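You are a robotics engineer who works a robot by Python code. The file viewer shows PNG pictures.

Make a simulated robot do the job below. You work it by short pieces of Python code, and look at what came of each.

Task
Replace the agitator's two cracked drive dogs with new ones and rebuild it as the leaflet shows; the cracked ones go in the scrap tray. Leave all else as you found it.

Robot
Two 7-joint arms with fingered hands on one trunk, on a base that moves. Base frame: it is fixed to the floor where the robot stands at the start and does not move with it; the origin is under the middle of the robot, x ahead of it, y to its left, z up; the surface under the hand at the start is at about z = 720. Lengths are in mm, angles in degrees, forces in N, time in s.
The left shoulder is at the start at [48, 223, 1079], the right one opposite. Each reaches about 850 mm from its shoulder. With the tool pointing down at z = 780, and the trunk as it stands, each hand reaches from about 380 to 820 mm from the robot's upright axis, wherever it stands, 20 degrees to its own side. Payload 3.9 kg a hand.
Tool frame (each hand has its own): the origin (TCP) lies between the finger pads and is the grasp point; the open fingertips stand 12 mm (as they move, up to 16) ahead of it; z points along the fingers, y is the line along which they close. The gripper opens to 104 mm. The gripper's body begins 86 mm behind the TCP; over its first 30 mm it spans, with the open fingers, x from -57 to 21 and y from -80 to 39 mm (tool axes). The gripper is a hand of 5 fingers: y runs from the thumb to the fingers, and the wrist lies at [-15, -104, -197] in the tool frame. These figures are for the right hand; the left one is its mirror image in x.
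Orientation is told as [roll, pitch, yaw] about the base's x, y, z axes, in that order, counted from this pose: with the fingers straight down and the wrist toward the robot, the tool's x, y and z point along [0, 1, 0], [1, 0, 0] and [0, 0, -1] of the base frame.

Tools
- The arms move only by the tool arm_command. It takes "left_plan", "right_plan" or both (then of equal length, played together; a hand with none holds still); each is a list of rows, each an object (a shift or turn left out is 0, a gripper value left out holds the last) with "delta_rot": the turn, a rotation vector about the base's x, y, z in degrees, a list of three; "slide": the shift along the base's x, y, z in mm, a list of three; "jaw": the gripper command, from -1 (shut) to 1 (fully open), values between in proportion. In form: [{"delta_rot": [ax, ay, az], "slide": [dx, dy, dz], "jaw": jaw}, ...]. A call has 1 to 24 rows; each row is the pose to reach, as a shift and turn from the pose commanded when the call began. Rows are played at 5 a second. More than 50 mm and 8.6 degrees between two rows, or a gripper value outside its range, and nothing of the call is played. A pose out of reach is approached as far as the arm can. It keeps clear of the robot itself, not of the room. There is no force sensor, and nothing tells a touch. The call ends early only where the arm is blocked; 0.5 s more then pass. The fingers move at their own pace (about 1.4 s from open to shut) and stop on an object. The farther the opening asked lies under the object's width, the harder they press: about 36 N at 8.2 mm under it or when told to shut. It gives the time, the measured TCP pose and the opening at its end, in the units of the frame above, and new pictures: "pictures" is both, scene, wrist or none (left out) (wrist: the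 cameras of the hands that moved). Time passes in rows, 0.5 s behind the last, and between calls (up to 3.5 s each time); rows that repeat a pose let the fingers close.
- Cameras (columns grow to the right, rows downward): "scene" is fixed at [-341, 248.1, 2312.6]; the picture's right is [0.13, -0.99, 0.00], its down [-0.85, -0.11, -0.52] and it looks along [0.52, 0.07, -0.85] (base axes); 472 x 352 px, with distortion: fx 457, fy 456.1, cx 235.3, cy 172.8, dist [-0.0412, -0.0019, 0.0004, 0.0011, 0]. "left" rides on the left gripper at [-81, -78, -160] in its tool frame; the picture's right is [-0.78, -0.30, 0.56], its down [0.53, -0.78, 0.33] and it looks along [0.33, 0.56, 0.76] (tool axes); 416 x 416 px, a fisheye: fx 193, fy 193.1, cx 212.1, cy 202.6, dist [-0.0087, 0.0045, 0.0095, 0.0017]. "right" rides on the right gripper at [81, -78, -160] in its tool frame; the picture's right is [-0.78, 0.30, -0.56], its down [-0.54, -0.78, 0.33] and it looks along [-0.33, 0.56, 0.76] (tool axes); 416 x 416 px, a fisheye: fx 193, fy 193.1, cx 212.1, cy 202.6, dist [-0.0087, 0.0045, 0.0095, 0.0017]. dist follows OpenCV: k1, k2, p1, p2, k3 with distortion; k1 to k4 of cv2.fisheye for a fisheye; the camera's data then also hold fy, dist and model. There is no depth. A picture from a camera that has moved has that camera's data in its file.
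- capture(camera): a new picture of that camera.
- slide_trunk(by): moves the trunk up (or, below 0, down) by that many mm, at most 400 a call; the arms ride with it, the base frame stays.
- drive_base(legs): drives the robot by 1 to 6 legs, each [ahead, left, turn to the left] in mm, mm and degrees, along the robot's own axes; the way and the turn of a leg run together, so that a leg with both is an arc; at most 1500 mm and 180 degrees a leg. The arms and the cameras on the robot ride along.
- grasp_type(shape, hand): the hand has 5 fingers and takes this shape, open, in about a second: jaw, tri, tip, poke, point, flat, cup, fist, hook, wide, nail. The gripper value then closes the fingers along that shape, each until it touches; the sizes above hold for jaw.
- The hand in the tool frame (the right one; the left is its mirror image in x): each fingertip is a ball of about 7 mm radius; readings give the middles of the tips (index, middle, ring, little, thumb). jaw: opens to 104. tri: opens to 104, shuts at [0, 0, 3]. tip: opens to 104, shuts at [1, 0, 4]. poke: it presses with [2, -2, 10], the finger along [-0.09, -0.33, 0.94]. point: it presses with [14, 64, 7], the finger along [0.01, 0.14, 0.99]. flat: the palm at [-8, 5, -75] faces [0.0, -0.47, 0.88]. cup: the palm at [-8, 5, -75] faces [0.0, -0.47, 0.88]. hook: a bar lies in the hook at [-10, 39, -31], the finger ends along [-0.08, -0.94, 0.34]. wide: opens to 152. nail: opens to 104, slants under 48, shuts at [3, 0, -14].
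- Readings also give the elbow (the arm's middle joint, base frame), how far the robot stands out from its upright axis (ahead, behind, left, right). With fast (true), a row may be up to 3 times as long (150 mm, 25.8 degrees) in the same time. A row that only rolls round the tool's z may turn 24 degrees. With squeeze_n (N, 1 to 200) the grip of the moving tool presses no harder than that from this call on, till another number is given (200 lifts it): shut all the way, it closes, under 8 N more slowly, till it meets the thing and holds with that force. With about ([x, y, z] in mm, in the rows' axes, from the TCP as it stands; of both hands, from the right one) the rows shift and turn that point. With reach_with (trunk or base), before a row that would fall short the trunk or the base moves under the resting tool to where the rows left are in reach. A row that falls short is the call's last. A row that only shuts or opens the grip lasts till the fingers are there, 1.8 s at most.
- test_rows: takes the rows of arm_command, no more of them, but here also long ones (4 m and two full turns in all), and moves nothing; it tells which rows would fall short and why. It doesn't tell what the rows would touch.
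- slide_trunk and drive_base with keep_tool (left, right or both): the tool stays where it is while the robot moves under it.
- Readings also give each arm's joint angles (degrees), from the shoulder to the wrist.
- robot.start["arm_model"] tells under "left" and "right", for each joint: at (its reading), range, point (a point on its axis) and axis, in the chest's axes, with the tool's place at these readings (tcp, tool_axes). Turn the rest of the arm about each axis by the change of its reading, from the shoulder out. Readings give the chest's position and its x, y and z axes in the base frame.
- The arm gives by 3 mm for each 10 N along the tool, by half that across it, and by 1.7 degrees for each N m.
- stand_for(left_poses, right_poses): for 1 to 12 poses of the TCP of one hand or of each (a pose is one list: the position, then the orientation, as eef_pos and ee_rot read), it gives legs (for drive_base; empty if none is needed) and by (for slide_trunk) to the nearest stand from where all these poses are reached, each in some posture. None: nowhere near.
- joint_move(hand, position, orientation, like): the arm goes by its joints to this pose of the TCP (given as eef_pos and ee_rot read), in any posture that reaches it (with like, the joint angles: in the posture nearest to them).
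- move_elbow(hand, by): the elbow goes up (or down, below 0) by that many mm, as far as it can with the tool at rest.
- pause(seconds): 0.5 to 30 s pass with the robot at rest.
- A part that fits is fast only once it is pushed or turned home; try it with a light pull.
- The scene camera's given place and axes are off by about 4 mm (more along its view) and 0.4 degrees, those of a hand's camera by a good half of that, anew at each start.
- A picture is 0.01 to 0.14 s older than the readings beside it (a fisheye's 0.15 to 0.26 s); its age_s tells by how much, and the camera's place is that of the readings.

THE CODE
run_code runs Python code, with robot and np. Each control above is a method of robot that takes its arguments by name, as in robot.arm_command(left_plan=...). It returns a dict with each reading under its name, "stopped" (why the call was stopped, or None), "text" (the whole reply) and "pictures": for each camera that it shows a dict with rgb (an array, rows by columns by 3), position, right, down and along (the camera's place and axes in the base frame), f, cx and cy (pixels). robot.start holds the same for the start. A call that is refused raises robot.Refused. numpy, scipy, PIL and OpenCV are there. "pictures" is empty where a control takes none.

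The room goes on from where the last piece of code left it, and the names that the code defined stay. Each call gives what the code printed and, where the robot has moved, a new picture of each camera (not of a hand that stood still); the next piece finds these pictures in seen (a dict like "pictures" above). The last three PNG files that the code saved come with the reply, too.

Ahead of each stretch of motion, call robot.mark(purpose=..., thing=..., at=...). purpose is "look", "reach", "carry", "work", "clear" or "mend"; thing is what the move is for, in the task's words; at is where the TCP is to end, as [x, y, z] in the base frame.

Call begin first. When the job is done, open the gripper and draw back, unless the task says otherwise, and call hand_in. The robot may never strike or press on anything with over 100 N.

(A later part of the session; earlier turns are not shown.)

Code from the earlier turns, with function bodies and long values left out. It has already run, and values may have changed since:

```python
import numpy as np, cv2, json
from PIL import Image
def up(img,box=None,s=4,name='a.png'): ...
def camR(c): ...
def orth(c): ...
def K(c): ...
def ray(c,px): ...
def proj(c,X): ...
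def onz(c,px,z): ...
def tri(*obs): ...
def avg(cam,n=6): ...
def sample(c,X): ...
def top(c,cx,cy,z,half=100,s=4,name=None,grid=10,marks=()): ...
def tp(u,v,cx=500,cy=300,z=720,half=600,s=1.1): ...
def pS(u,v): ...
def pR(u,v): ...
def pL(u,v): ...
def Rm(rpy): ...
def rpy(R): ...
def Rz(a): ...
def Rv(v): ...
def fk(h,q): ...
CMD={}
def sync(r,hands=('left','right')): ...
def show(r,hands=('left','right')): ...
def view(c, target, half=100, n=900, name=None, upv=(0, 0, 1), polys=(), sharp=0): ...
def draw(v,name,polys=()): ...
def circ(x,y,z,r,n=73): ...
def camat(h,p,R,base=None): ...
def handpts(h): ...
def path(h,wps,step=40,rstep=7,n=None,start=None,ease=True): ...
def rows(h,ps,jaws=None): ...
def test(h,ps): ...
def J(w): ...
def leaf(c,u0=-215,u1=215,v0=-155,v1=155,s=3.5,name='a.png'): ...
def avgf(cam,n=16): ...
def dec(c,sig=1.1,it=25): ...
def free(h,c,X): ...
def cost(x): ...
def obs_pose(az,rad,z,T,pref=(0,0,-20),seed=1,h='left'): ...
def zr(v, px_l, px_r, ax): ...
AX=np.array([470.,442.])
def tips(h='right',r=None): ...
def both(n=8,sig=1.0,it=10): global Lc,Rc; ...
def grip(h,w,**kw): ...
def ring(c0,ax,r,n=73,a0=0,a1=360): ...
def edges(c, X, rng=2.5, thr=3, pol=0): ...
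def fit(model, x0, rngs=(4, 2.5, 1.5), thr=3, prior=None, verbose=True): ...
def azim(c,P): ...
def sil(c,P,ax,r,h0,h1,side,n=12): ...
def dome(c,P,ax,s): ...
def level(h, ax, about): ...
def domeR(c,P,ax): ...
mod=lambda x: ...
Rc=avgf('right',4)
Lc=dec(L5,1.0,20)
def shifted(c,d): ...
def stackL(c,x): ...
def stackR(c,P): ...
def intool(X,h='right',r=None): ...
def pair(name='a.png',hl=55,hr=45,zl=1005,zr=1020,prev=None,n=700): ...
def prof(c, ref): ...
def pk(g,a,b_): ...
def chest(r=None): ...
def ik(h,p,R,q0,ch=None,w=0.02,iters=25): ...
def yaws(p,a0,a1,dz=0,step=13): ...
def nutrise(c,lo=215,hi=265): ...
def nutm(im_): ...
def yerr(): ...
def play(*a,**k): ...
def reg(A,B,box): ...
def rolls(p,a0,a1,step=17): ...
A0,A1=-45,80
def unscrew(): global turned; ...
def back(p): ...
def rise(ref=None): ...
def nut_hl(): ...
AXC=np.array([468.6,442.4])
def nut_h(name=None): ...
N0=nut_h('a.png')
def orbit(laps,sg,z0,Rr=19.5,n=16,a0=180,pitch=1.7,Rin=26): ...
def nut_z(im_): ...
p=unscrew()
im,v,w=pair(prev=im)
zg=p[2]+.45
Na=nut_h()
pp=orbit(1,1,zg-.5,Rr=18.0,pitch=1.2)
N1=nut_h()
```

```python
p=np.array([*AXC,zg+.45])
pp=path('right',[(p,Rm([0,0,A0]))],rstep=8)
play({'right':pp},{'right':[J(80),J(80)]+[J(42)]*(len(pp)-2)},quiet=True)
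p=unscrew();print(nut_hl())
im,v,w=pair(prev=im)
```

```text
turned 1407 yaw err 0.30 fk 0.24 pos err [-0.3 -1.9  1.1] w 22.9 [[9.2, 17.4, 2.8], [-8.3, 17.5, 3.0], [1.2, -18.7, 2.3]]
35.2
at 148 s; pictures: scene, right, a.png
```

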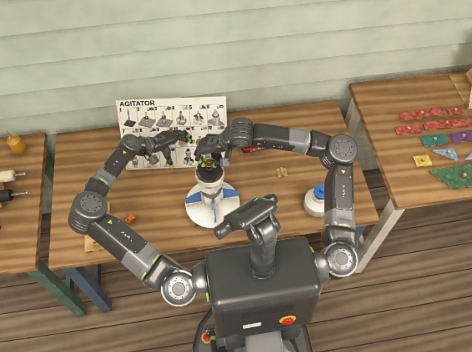

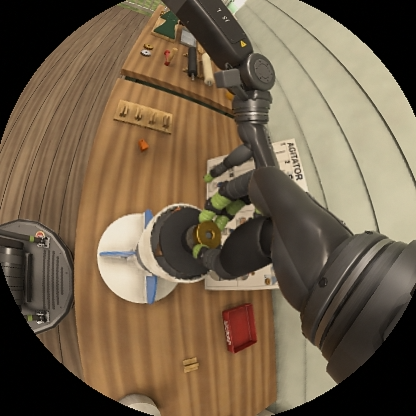

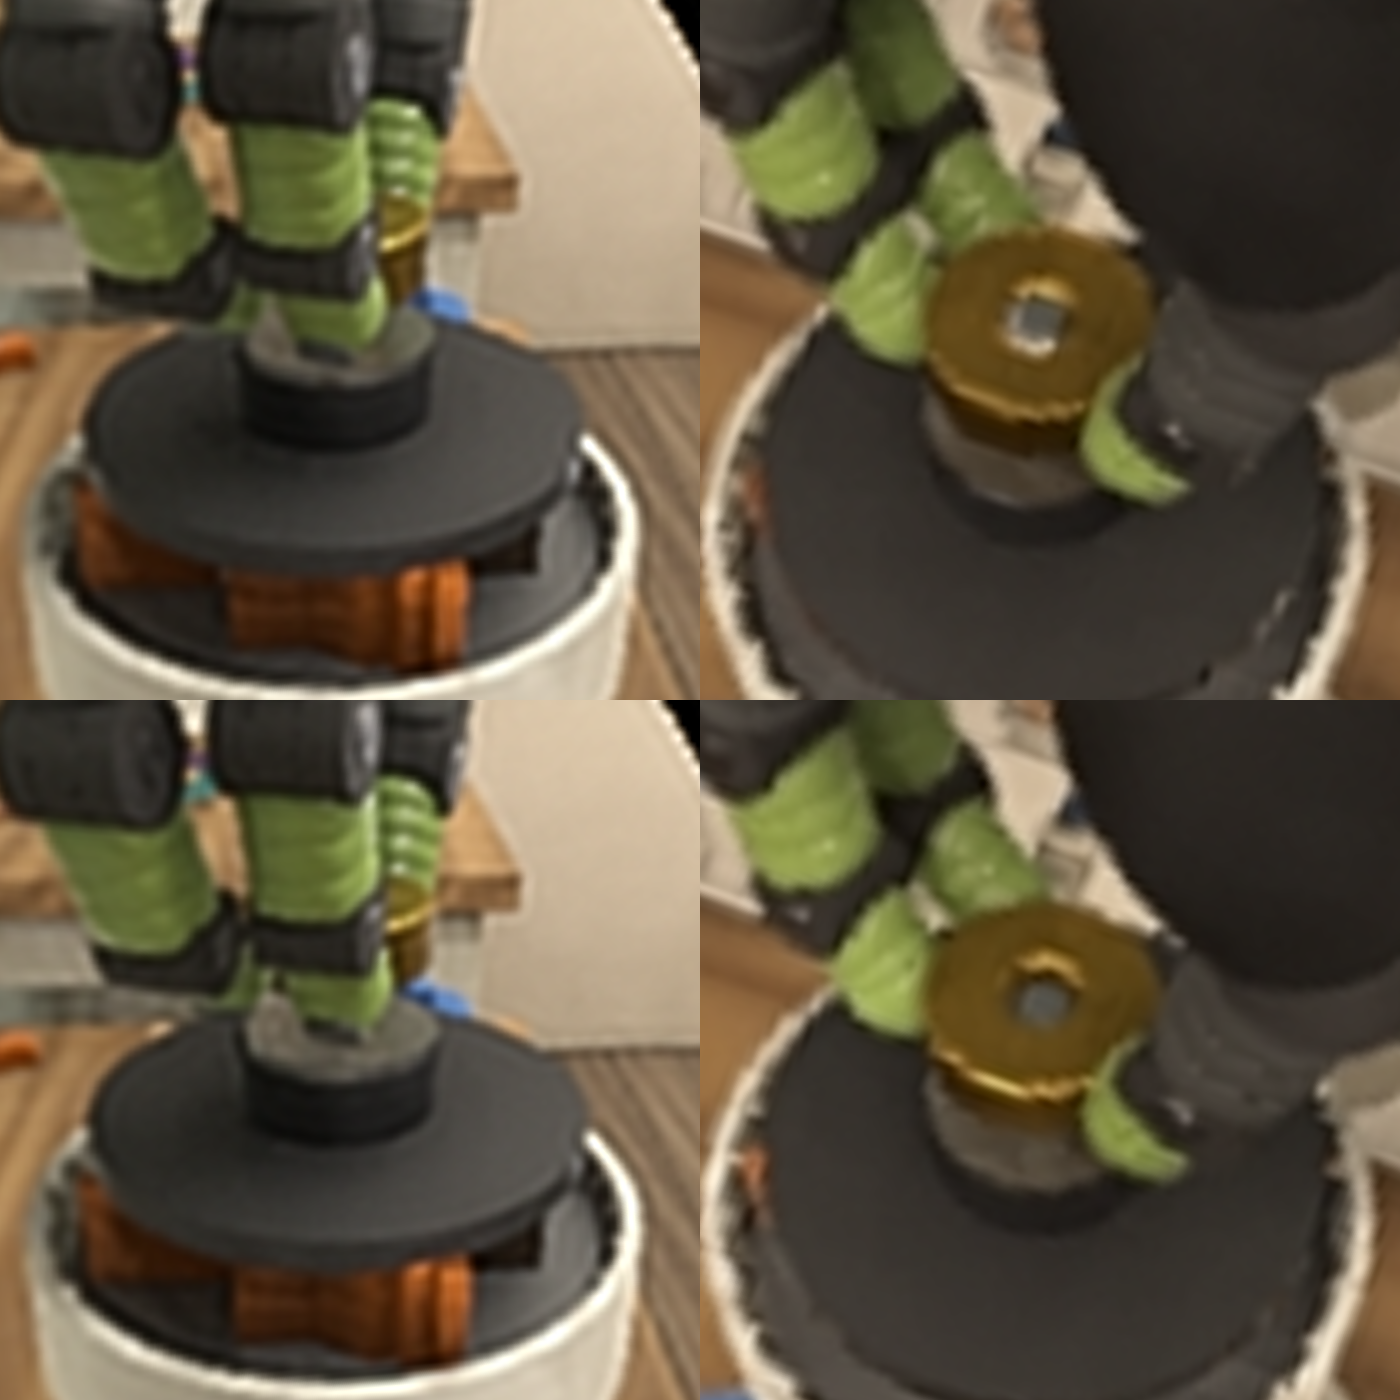

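```python
NUT_FREE_Z=p[2];print(NUT_FREE_Z)
robot.mark(purpose='carry',thing='nut',at=[585,262,733])
R80=Rm([0,0,A1])
pp=[(p+[0,0,d],R80) for d in(7,12,17)]+path('right',[(p+[0,0,28],Rm([0,0,25]))],start=(p+[0,0,17],R80),rstep=8)
play({'right':pp+pp[-1:]},quiet=True);yerr()
NUT_UP=(CMD['right'][0].copy(),CMD['right'][1].copy())
both(16,1.0,15);LcNU,RcNU=Lc,Rc
vL=view(Lc,(*AX,1025),45,900,'a.png');vR=view(Rc,(*AX,1030),45,900,'b.png',polys=list(tips()))
```

```text
1024.5000000000002
yaw err -0.10 fk -0.01 pos err [-0.5 -3.2  0.9] w 22.9 [[9.2, 17.4, 2.8], [-8.3, 17.5, 3.0], [-0.2, -16.5, 1.9]]
at 151 s; pictures: scene, right, a.png, b.png
```

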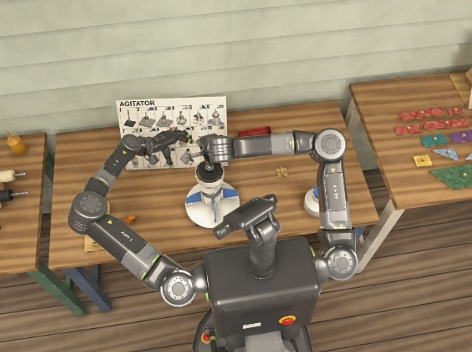

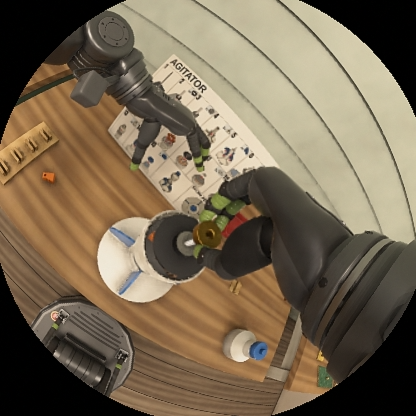

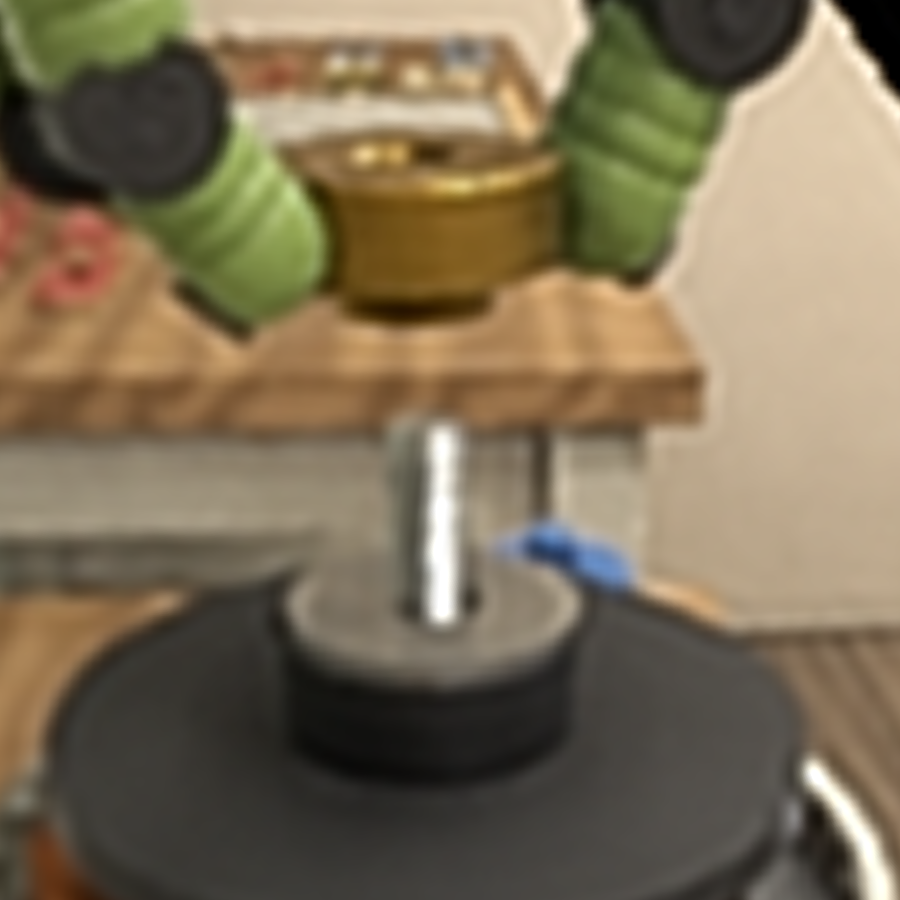

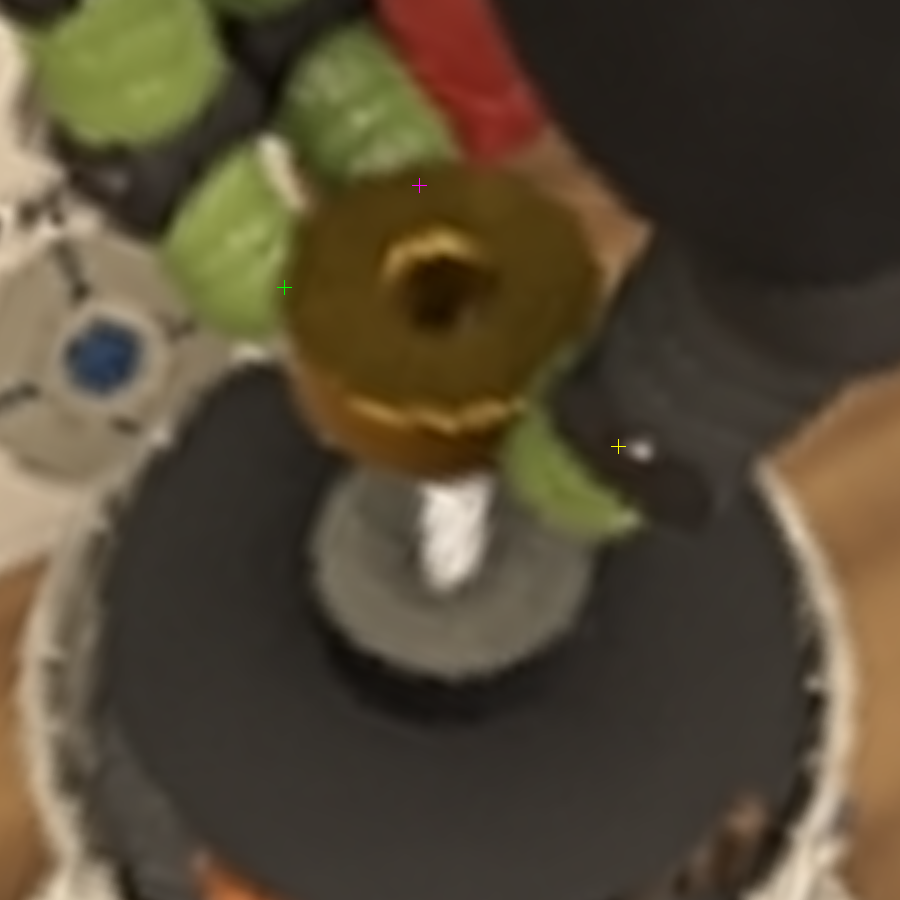

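```python
PN=np.array([585,262,732.5]);RT=Rm([0,0,35])
pp=path('right',[((530,335,1045),Rm([0,0,30])),((580,268,930),RT),(PN+[0,0,40],RT),(PN+[0,0,10],RT)],step=42)
test('right',pp)
print(min(np.hypot(*((p_+handpts('right')@R_.T)[:,:2]-AX).T)[(p_+handpts('right')@R_.T)[:,2]<1035].min(initial=999) for p_,R_ in pp))
play({'right':pp+[(PN+[0,0,d],RT) for d in(5,2,.5,0)]});yerr()
Rc=avgf('right',4);RcNset=Rc;vR=view(Rc,(585,262,730),45,700,'a.png',polys=list(tips()))
```

```text
every row is in reach
right fingertips at the last pose, as now bent (base frame): [[595.0, 277.0, 740.0], [605.0, 263.0, 740.0], [596.0, 236.0, 808.0], [603.0, 226.0, 813.0], [572.0, 250.0, 741.0]]
136.74817505526437
right [585.9, 259.9, 734.3] [0.0, 0.0, 34.8] w 23.0 q [88.4, 40.0, -107.4, 104.3, -139.7, 50.1, -110.9] el [462.4, -94.0, 1038.5]
t 155.0 stopped None base [47.8, 221.0, 17.2] chest [55.7, 221.6, 1091.9]
 err [ 0.9 -2.1  1.8] [ 0.   0.  -0.2]
yaw err -0.20 fk -0.02 pos err [ 0.9 -2.1  1.8] w 23.0 [[7.8, 17.4, 3.5], [-8.3, 17.5, 3.0], [1.1, -18.1, 2.4]]
at 155 s; pictures: scene, right, a.png
```

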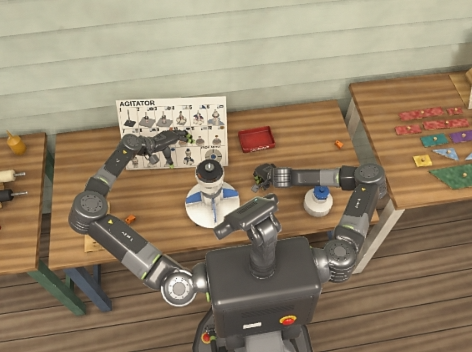

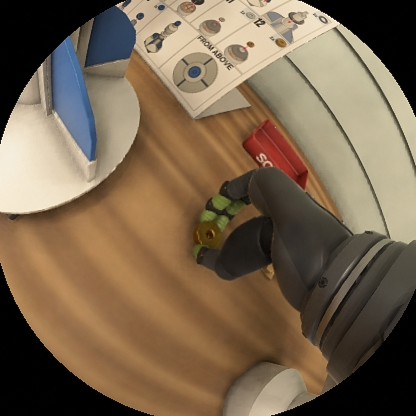

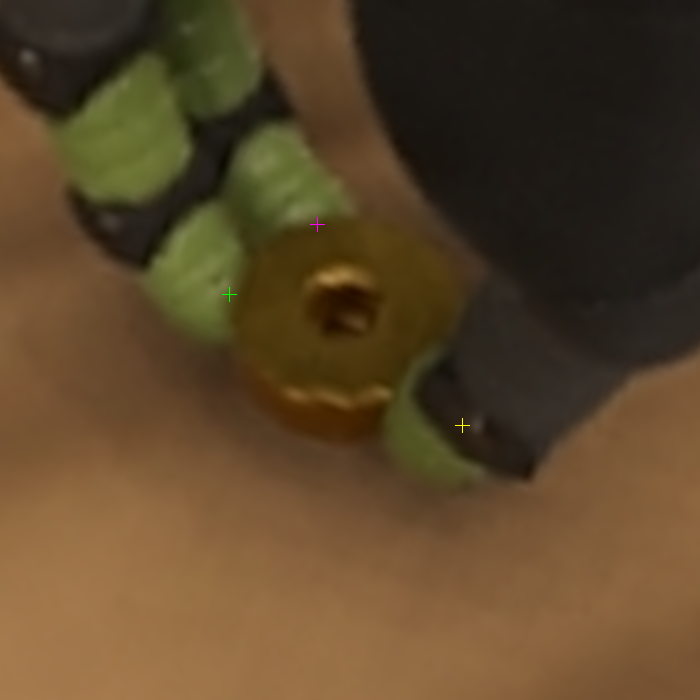

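```python
PN=PN+[0,0,-1.3]
play({'right':[(PN,RT)]},quiet=True);yerr()
robot.mark(purpose='clear',thing='nut',at=[580,268,800])
play({'right':[(PN,RT)]*2},{'right':J(42)},quiet=True);yerr()
Rc=avgf('right',4);RcNopen=Rc;v2=view(Rc,(585,262,730),45,700,'a.png',polys=list(tips()))
```

```text
yaw err -0.20 fk -0.17 pos err [ 0.1 -2.1  0.4] w 23.1 [[9.4, 18.6, 3.1], [-8.3, 17.5, 3.0], [-0.9, -17.4, 2.3]]
yaw err -0.20 fk -0.07 pos err [-0.1 -2.3  0.6] w 42.7 [[8.9, 27.4, 4.3], [-8.6, 27.9, 2.5], [-0.5, -29.0, 3.4]]
at 157 s; pictures: scene, right, a.png
```

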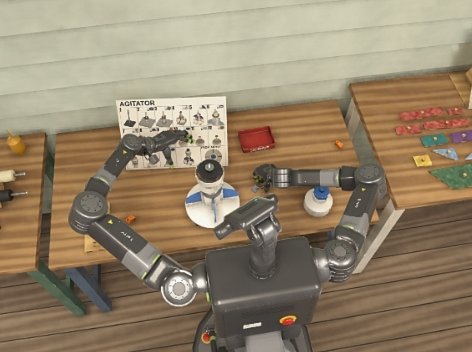

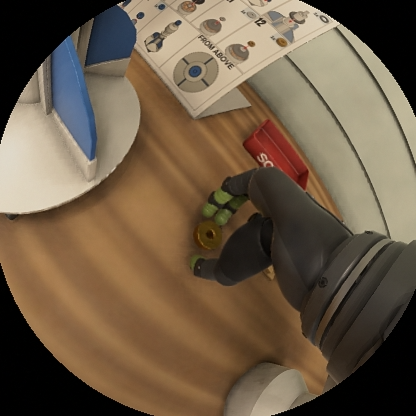

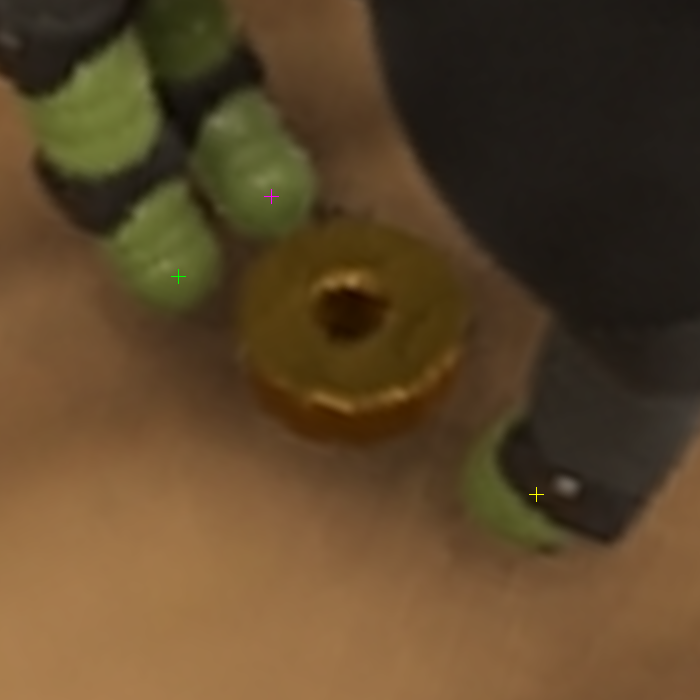

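```python
GC=np.array([*AXC,1008.0]);RC=Rm([0,-2,20])
robot.mark(purpose='reach',thing='cover with washer',at=list(map(float,GC)))
pp=path('right',[(PN+[0,0,40],RT),((578,272,930),RT),((525,345,1050),Rm([0,-1,27])),((*AXC,1052),RC),(GC+[0,0,12],RC)],step=42)
print([(p_.round().tolist()) for p_,_ in pp[-9:]])
play({'right':pp+[(GC+[0,0,4],RC),(GC,RC),(GC,RC)]},{'right':J(44)},quiet=True);yerr()
im,v,w=pair(hl=45,zl=1000,zr=1005)
```

```text
[[573.0, 279.0, 959.0], [561.0, 294.0, 997.0], [546.0, 315.0, 1030.0], [530.0, 338.0, 1049.0], [511.0, 368.0, 1051.0], [487.0, 409.0, 1052.0], [470.0, 439.0, 1052.0], [469.0, 442.0, 1036.0], [469.0, 442.0, 1020.0]]
yaw err 0.10 fk 0.07 pos err [ 1.  -1.5  1.4] w 44.4 [[9.8, 29.1, 3.2], [-8.7, 29.1, 2.2], [-0.3, -29.8, 3.3]]
at 161 s; pictures: scene, right, a.png
```

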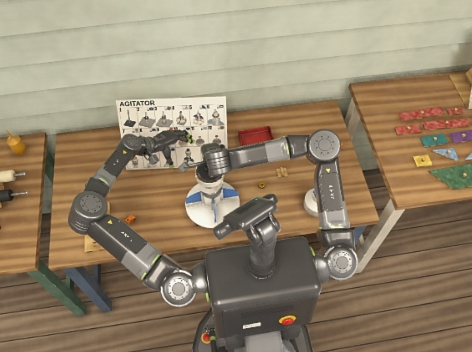

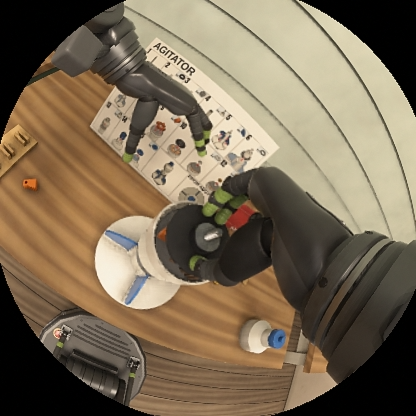

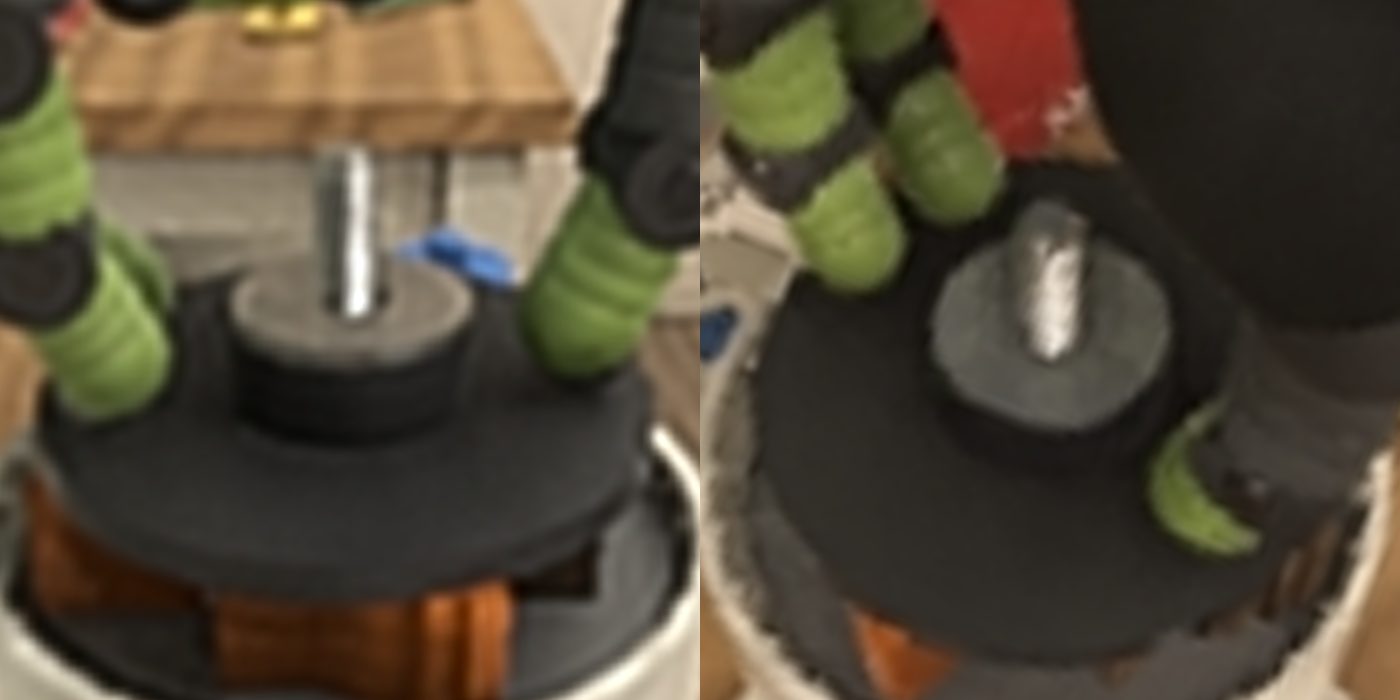

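```python
GC=GC+[0,0,-1.6]
play({'right':[(GC,RC)]},quiet=True)
grip('right',18,squeeze_n=10,quiet=True);yerr()
im,v,w=pair(hl=55,zl=1000,zr=1005);LcC0,RcC0=Lc,Rc
robot.mark(purpose='carry',thing='cover with washer',at=[490,205,742])
play({'right':[(GC+[0,0,d],RC) for d in(1.5,3.5,6,8,8)]},quiet=True);yerr()
im,v,w=pair(hl=55,zl=1000,zr=1005,prev=im)
```

```text
yaw err 0.10 fk 0.09 pos err [ 0.6 -1.9  3.4] w 27.2 [[8.6, 18.8, 3.4], [-8.6, 20.2, 3.8], [-0.4, -23.0, 3.5]]
yaw err 0.10 fk 0.04 pos err [ 0.6 -2.7  1.5] w 26.4 [[9.0, 17.7, 4.9], [-8.9, 18.6, 3.5], [0.2, -20.5, 1.1]]
at 164 s; pictures: scene, right, a.png
```

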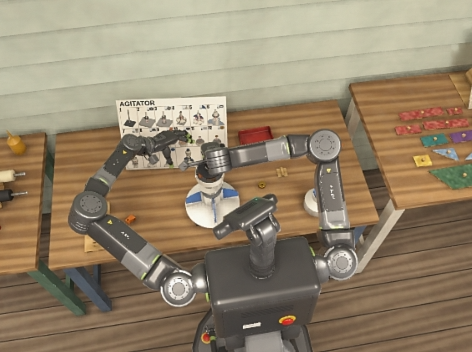

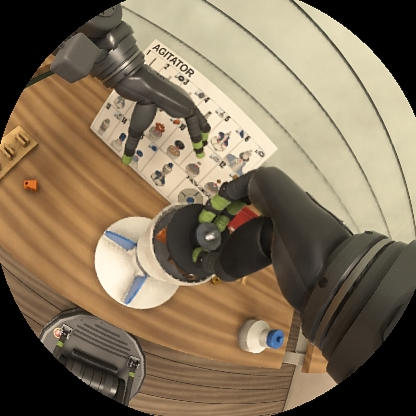

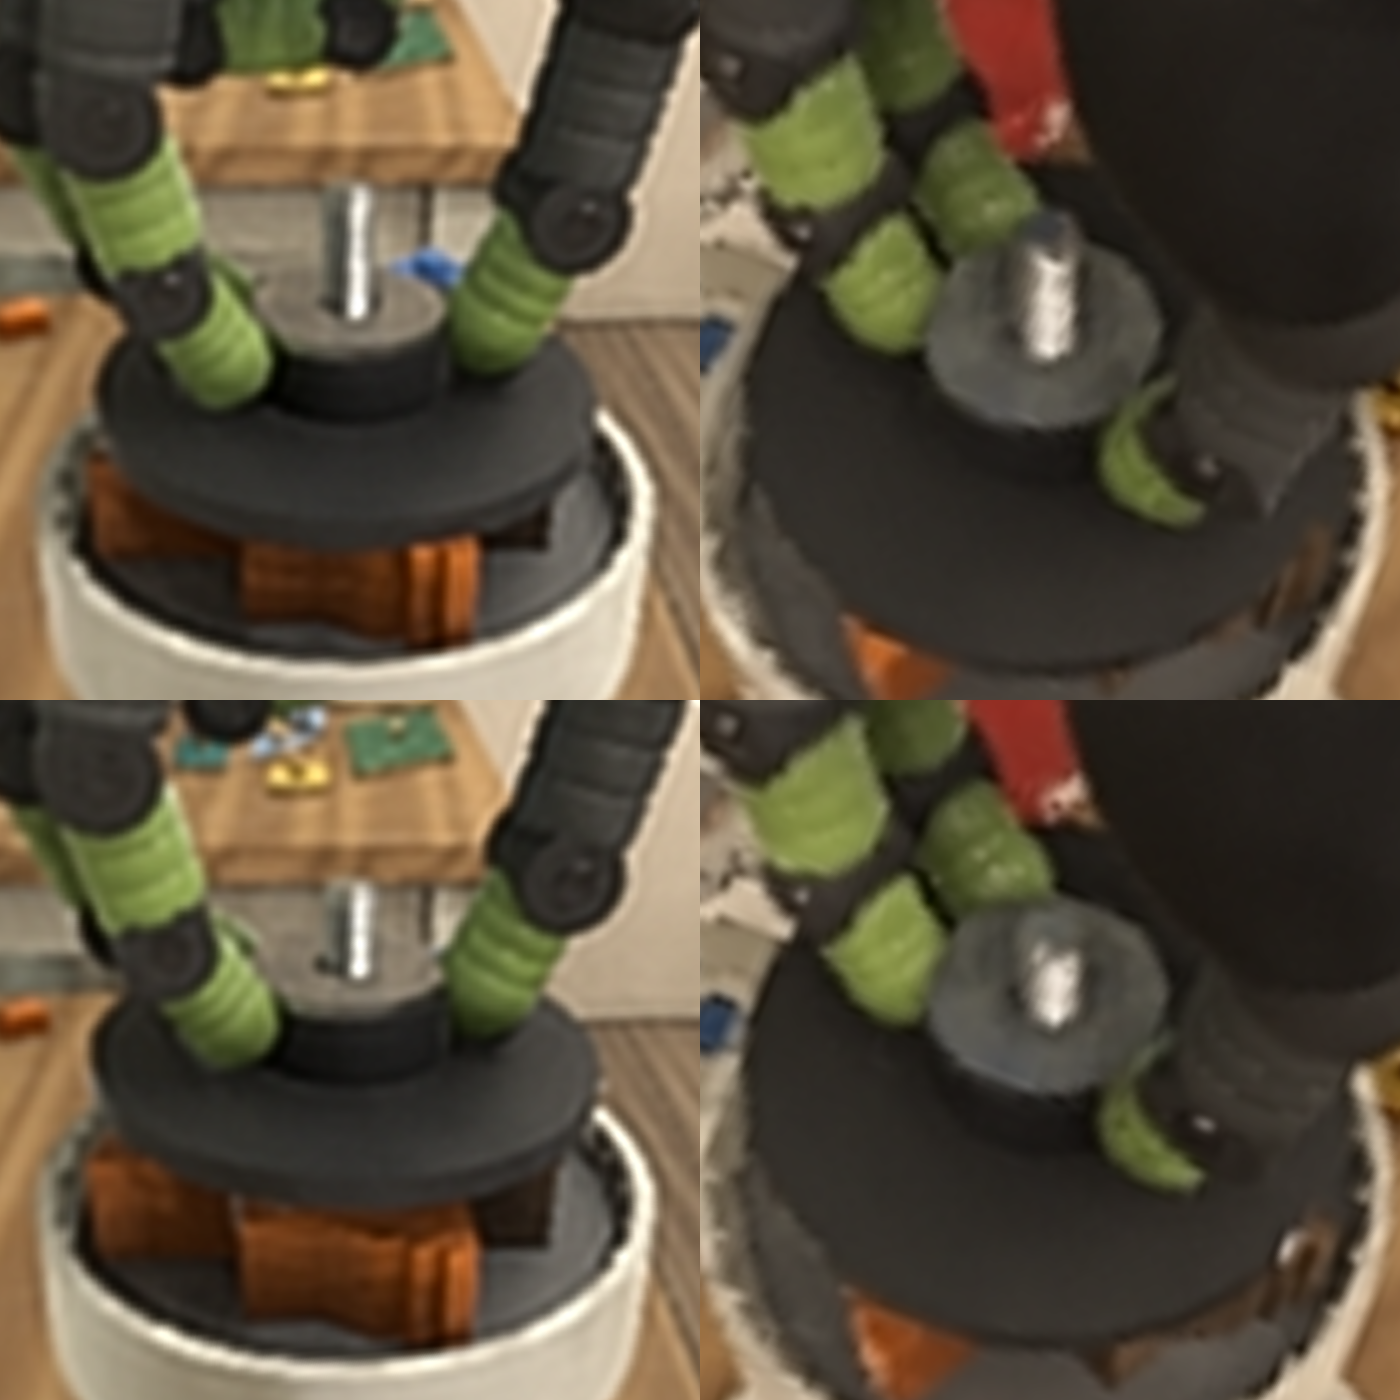

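```python
play({'right':[(GC+[0,0,d],RC) for d in(12,18,25,32,39,46,52,55,55)]},quiet=True);yerr()
both(16,1.0,15);LcCU,RcCU=Lc,Rc;COV_UP=(CMD['right'][0].copy(),RC)
vL=view(Lc,(*AX,1012),62,1100,'a.png');vR=view(Rc,(*AX,1030),62,900,'b.png')
```

```text
yaw err 0.10 fk 0.11 pos err [ 0.1 -3.2  2.3] w 26.4 [[9.0, 17.7, 4.9], [-8.9, 18.6, 3.5], [0.2, -20.5, 1.1]]
at 166 s; pictures: scene, right, a.png, b.png
```

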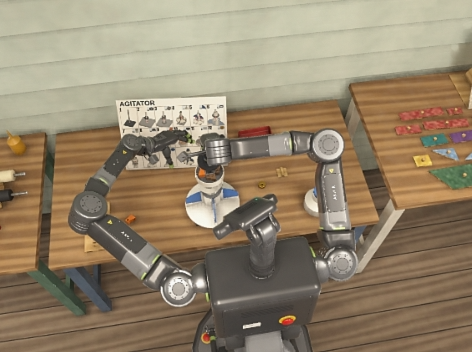

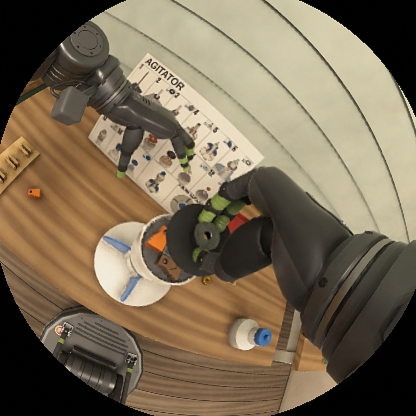

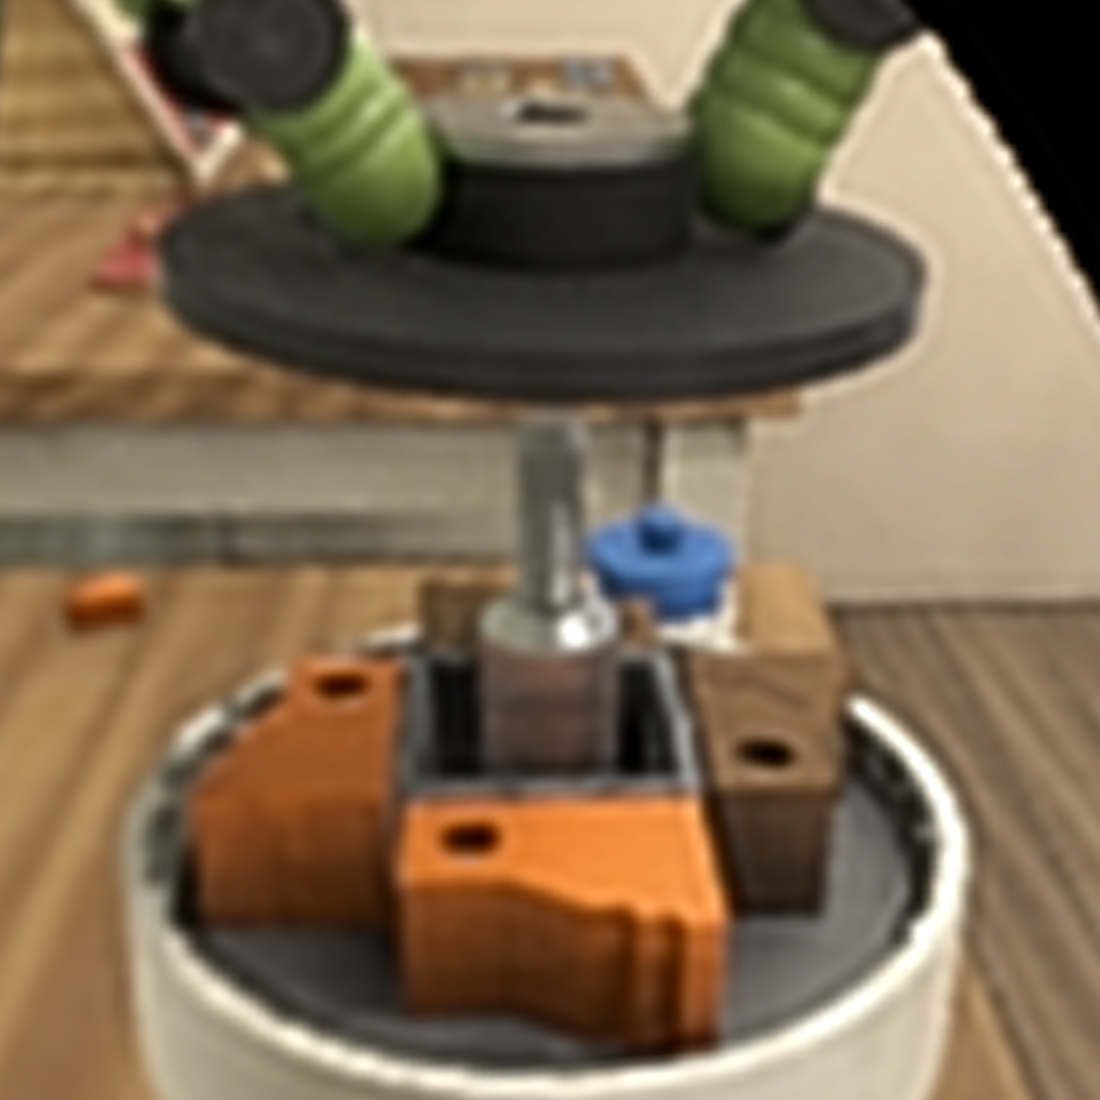

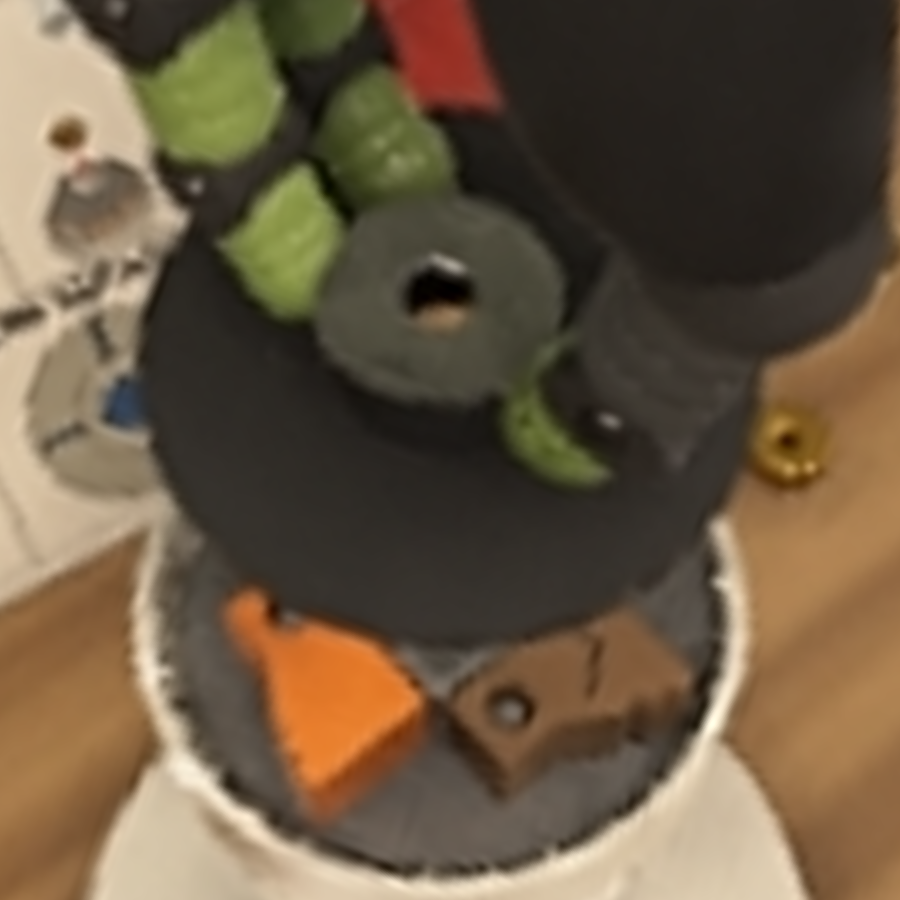

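```python
def covL(c,x):
    P=x[:3];ax=np.array([x[3],x[4],1]);ax/=np.linalg.norm(ax);a=azim(c,P)
    return [(c,ring(P,ax,39.9,30,a-75,a+75)),(c,ring(P+4.7*ax,ax,39.9,10,a+92,a+122)),(c,ring(P+4.7*ax,ax,39.9,10,a-122,a-92)),(c,ring(P+16*ax,ax,15.3,10,a-45,a+60))]
xc=fit(lambda x:covL(Lc,x),[470,442,1042,0,0],rngs=(3,2,1.5),prior=[0,.3,0,0,0]);print(np.degrees(xc[3:]))
xs=fit(lambda x:[(Lc,ring(x,(0,0,1),47.3,30,45,165)),(Lc,sil(Lc,(x[0],x[1],0),(0,0,1),50.3,x[2]-14,x[2]-2,1,8)),(Lc,sil(Lc,(x[0],x[1],0),(0,0,1),50.3,x[2]-14,x[2]-2,-1,8))],[470,442,976.4],rngs=(3,2,1.5),prior=[0,.3,0])
print('cover lift',xc[2]-(xs[2]+12.3),'offset',xc[:2]-xs[:2])
PC=np.array([490,205,737.8]);RCT=Rm([0,-2,30])
p0=CMD['right'][0]
pp=path('right',[((478,330,1050),Rm([0,-2,24])),((489,225,940),RCT),(PC+[0,0,45],RCT),(PC+[0,0,10],RCT)],step=32)
test('right',pp)
print(min(np.hypot(*((p_+handpts('right')@R_.T)[:,:2]-AX).T)[(p_+handpts('right')@R_.T)[:,2]<1035].min(initial=999) for p_,R_ in pp),[(p_.round().tolist()) for p_,_ in pp[:9]])
```

```text
fit [ 471.95  438.07 1041.71   -0.04   -0.  ] n [30, 10, 8, 8] mad px 0.11
[-2.24 -0.09]
fit [470.93 440.9  977.61] n [30, 8, 8] mad px 0.1
cover lift 51.79754960234925 offset [ 1.02 -2.83]
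every row is in reach
right fingertips at the last pose, as now bent (base frame): [[502.0, 220.0, 745.0], [512.0, 205.0, 746.0], [498.0, 178.0, 814.0], [503.0, 167.0, 819.0], [472.0, 192.0, 746.0]]
133.03846628233453 [[469.0, 431.0, 1061.0], [472.0, 402.0, 1060.0], [474.0, 372.0, 1057.0], [477.0, 345.0, 1053.0], [479.0, 320.0, 1047.0], [482.0, 294.0, 1033.0], [484.0, 269.0, 1011.0], [487.0, 248.0, 986.0], [488.0, 232.0, 959.0]]
at 166 s; pictures: scene
```

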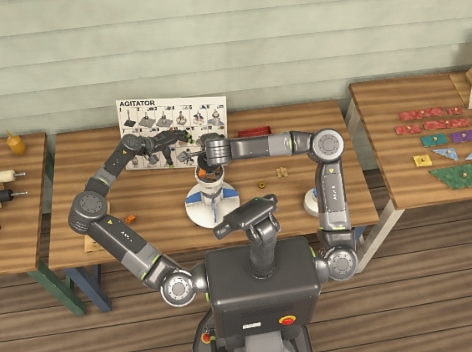

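```python
PC=np.array([490,205,738.3]);RCT=Rm([0,0,30])
pp=path('right',[((478,330,1050),Rm([0,0,24])),((489,225,940),RCT),(PC+[0,0,45],RCT),(PC+[0,0,10],RCT)],step=32)
play({'right':pp+[(PC+[0,0,d],RCT) for d in(5,2,.5,0)]},quiet=True);yerr()
Rc=avgf('right',4);RcCset=Rc;v1=view(Rc,(490,205,730),55,700)
L8=dec(avgf('left',24),1.0,15);view(L8,(*AX,990),55,1000,'b.png')
Image.fromarray(v1['rgb']).save('a.png')
```

```text
yaw err 0.00 fk 0.07 pos err [-0.5 -3.   0.8] w 26.4 [[8.9, 16.9, 3.4], [-8.9, 18.6, 3.5], [0.2, -20.5, 1.1]]
at 171 s; pictures: scene, right, b.png, a.png
```

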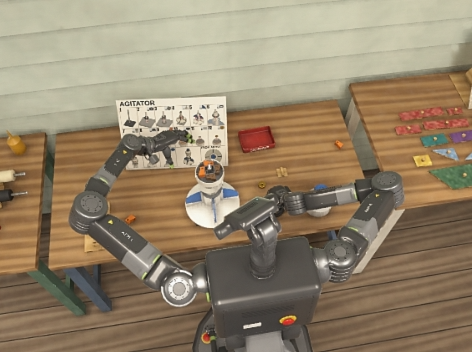

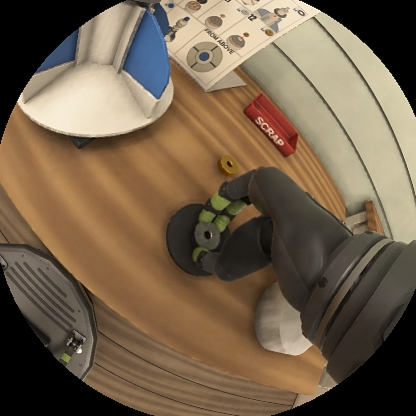

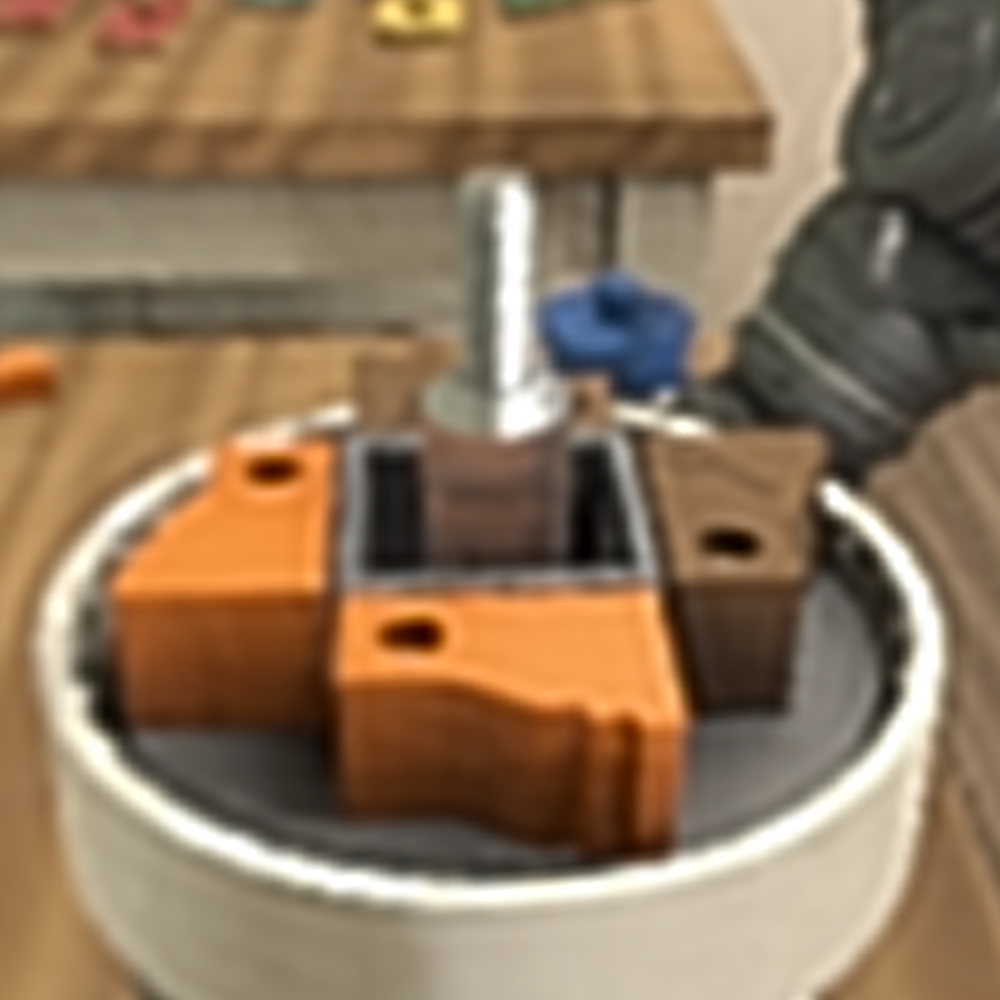

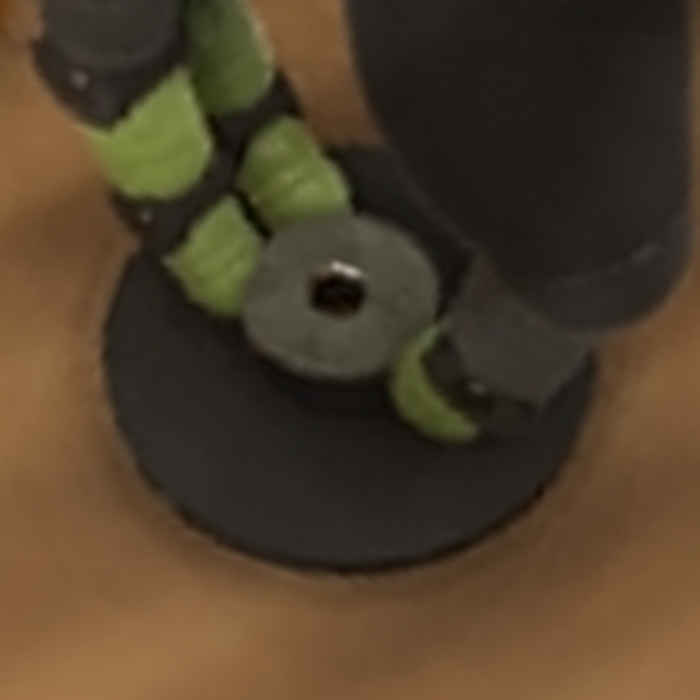

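```python
robot.mark(purpose='clear',thing='cover with washer',at=[490,215,800])
play({'right':[(PC,RCT),(PC+[0,0,.5],RCT),(PC+[0,0,1.5],RCT),(PC+[0,0,1.5],RCT)]},{'right':J(42)},quiet=True);yerr()
Rc=avgf('right',4);RcCopen=Rc;v2=view(Rc,(490,205,730),55,700)
Image.fromarray(np.hstack([v1['rgb'],v2['rgb']])).save('a.png')
top(L8,470,442,988.7,55,8,'b.png',10)
top(RcCU,470,442,991.5,55,8,'c.png',10);pass
```

```text
yaw err 0.10 fk 0.08 pos err [ 2.2 -1.7  1.2] w 42.6 [[8.8, 28.0, 3.9], [-8.6, 28.7, 2.7], [0.1, -28.3, 3.9]]
at 173 s; pictures: scene, right, a.png, b.png, c.png
```

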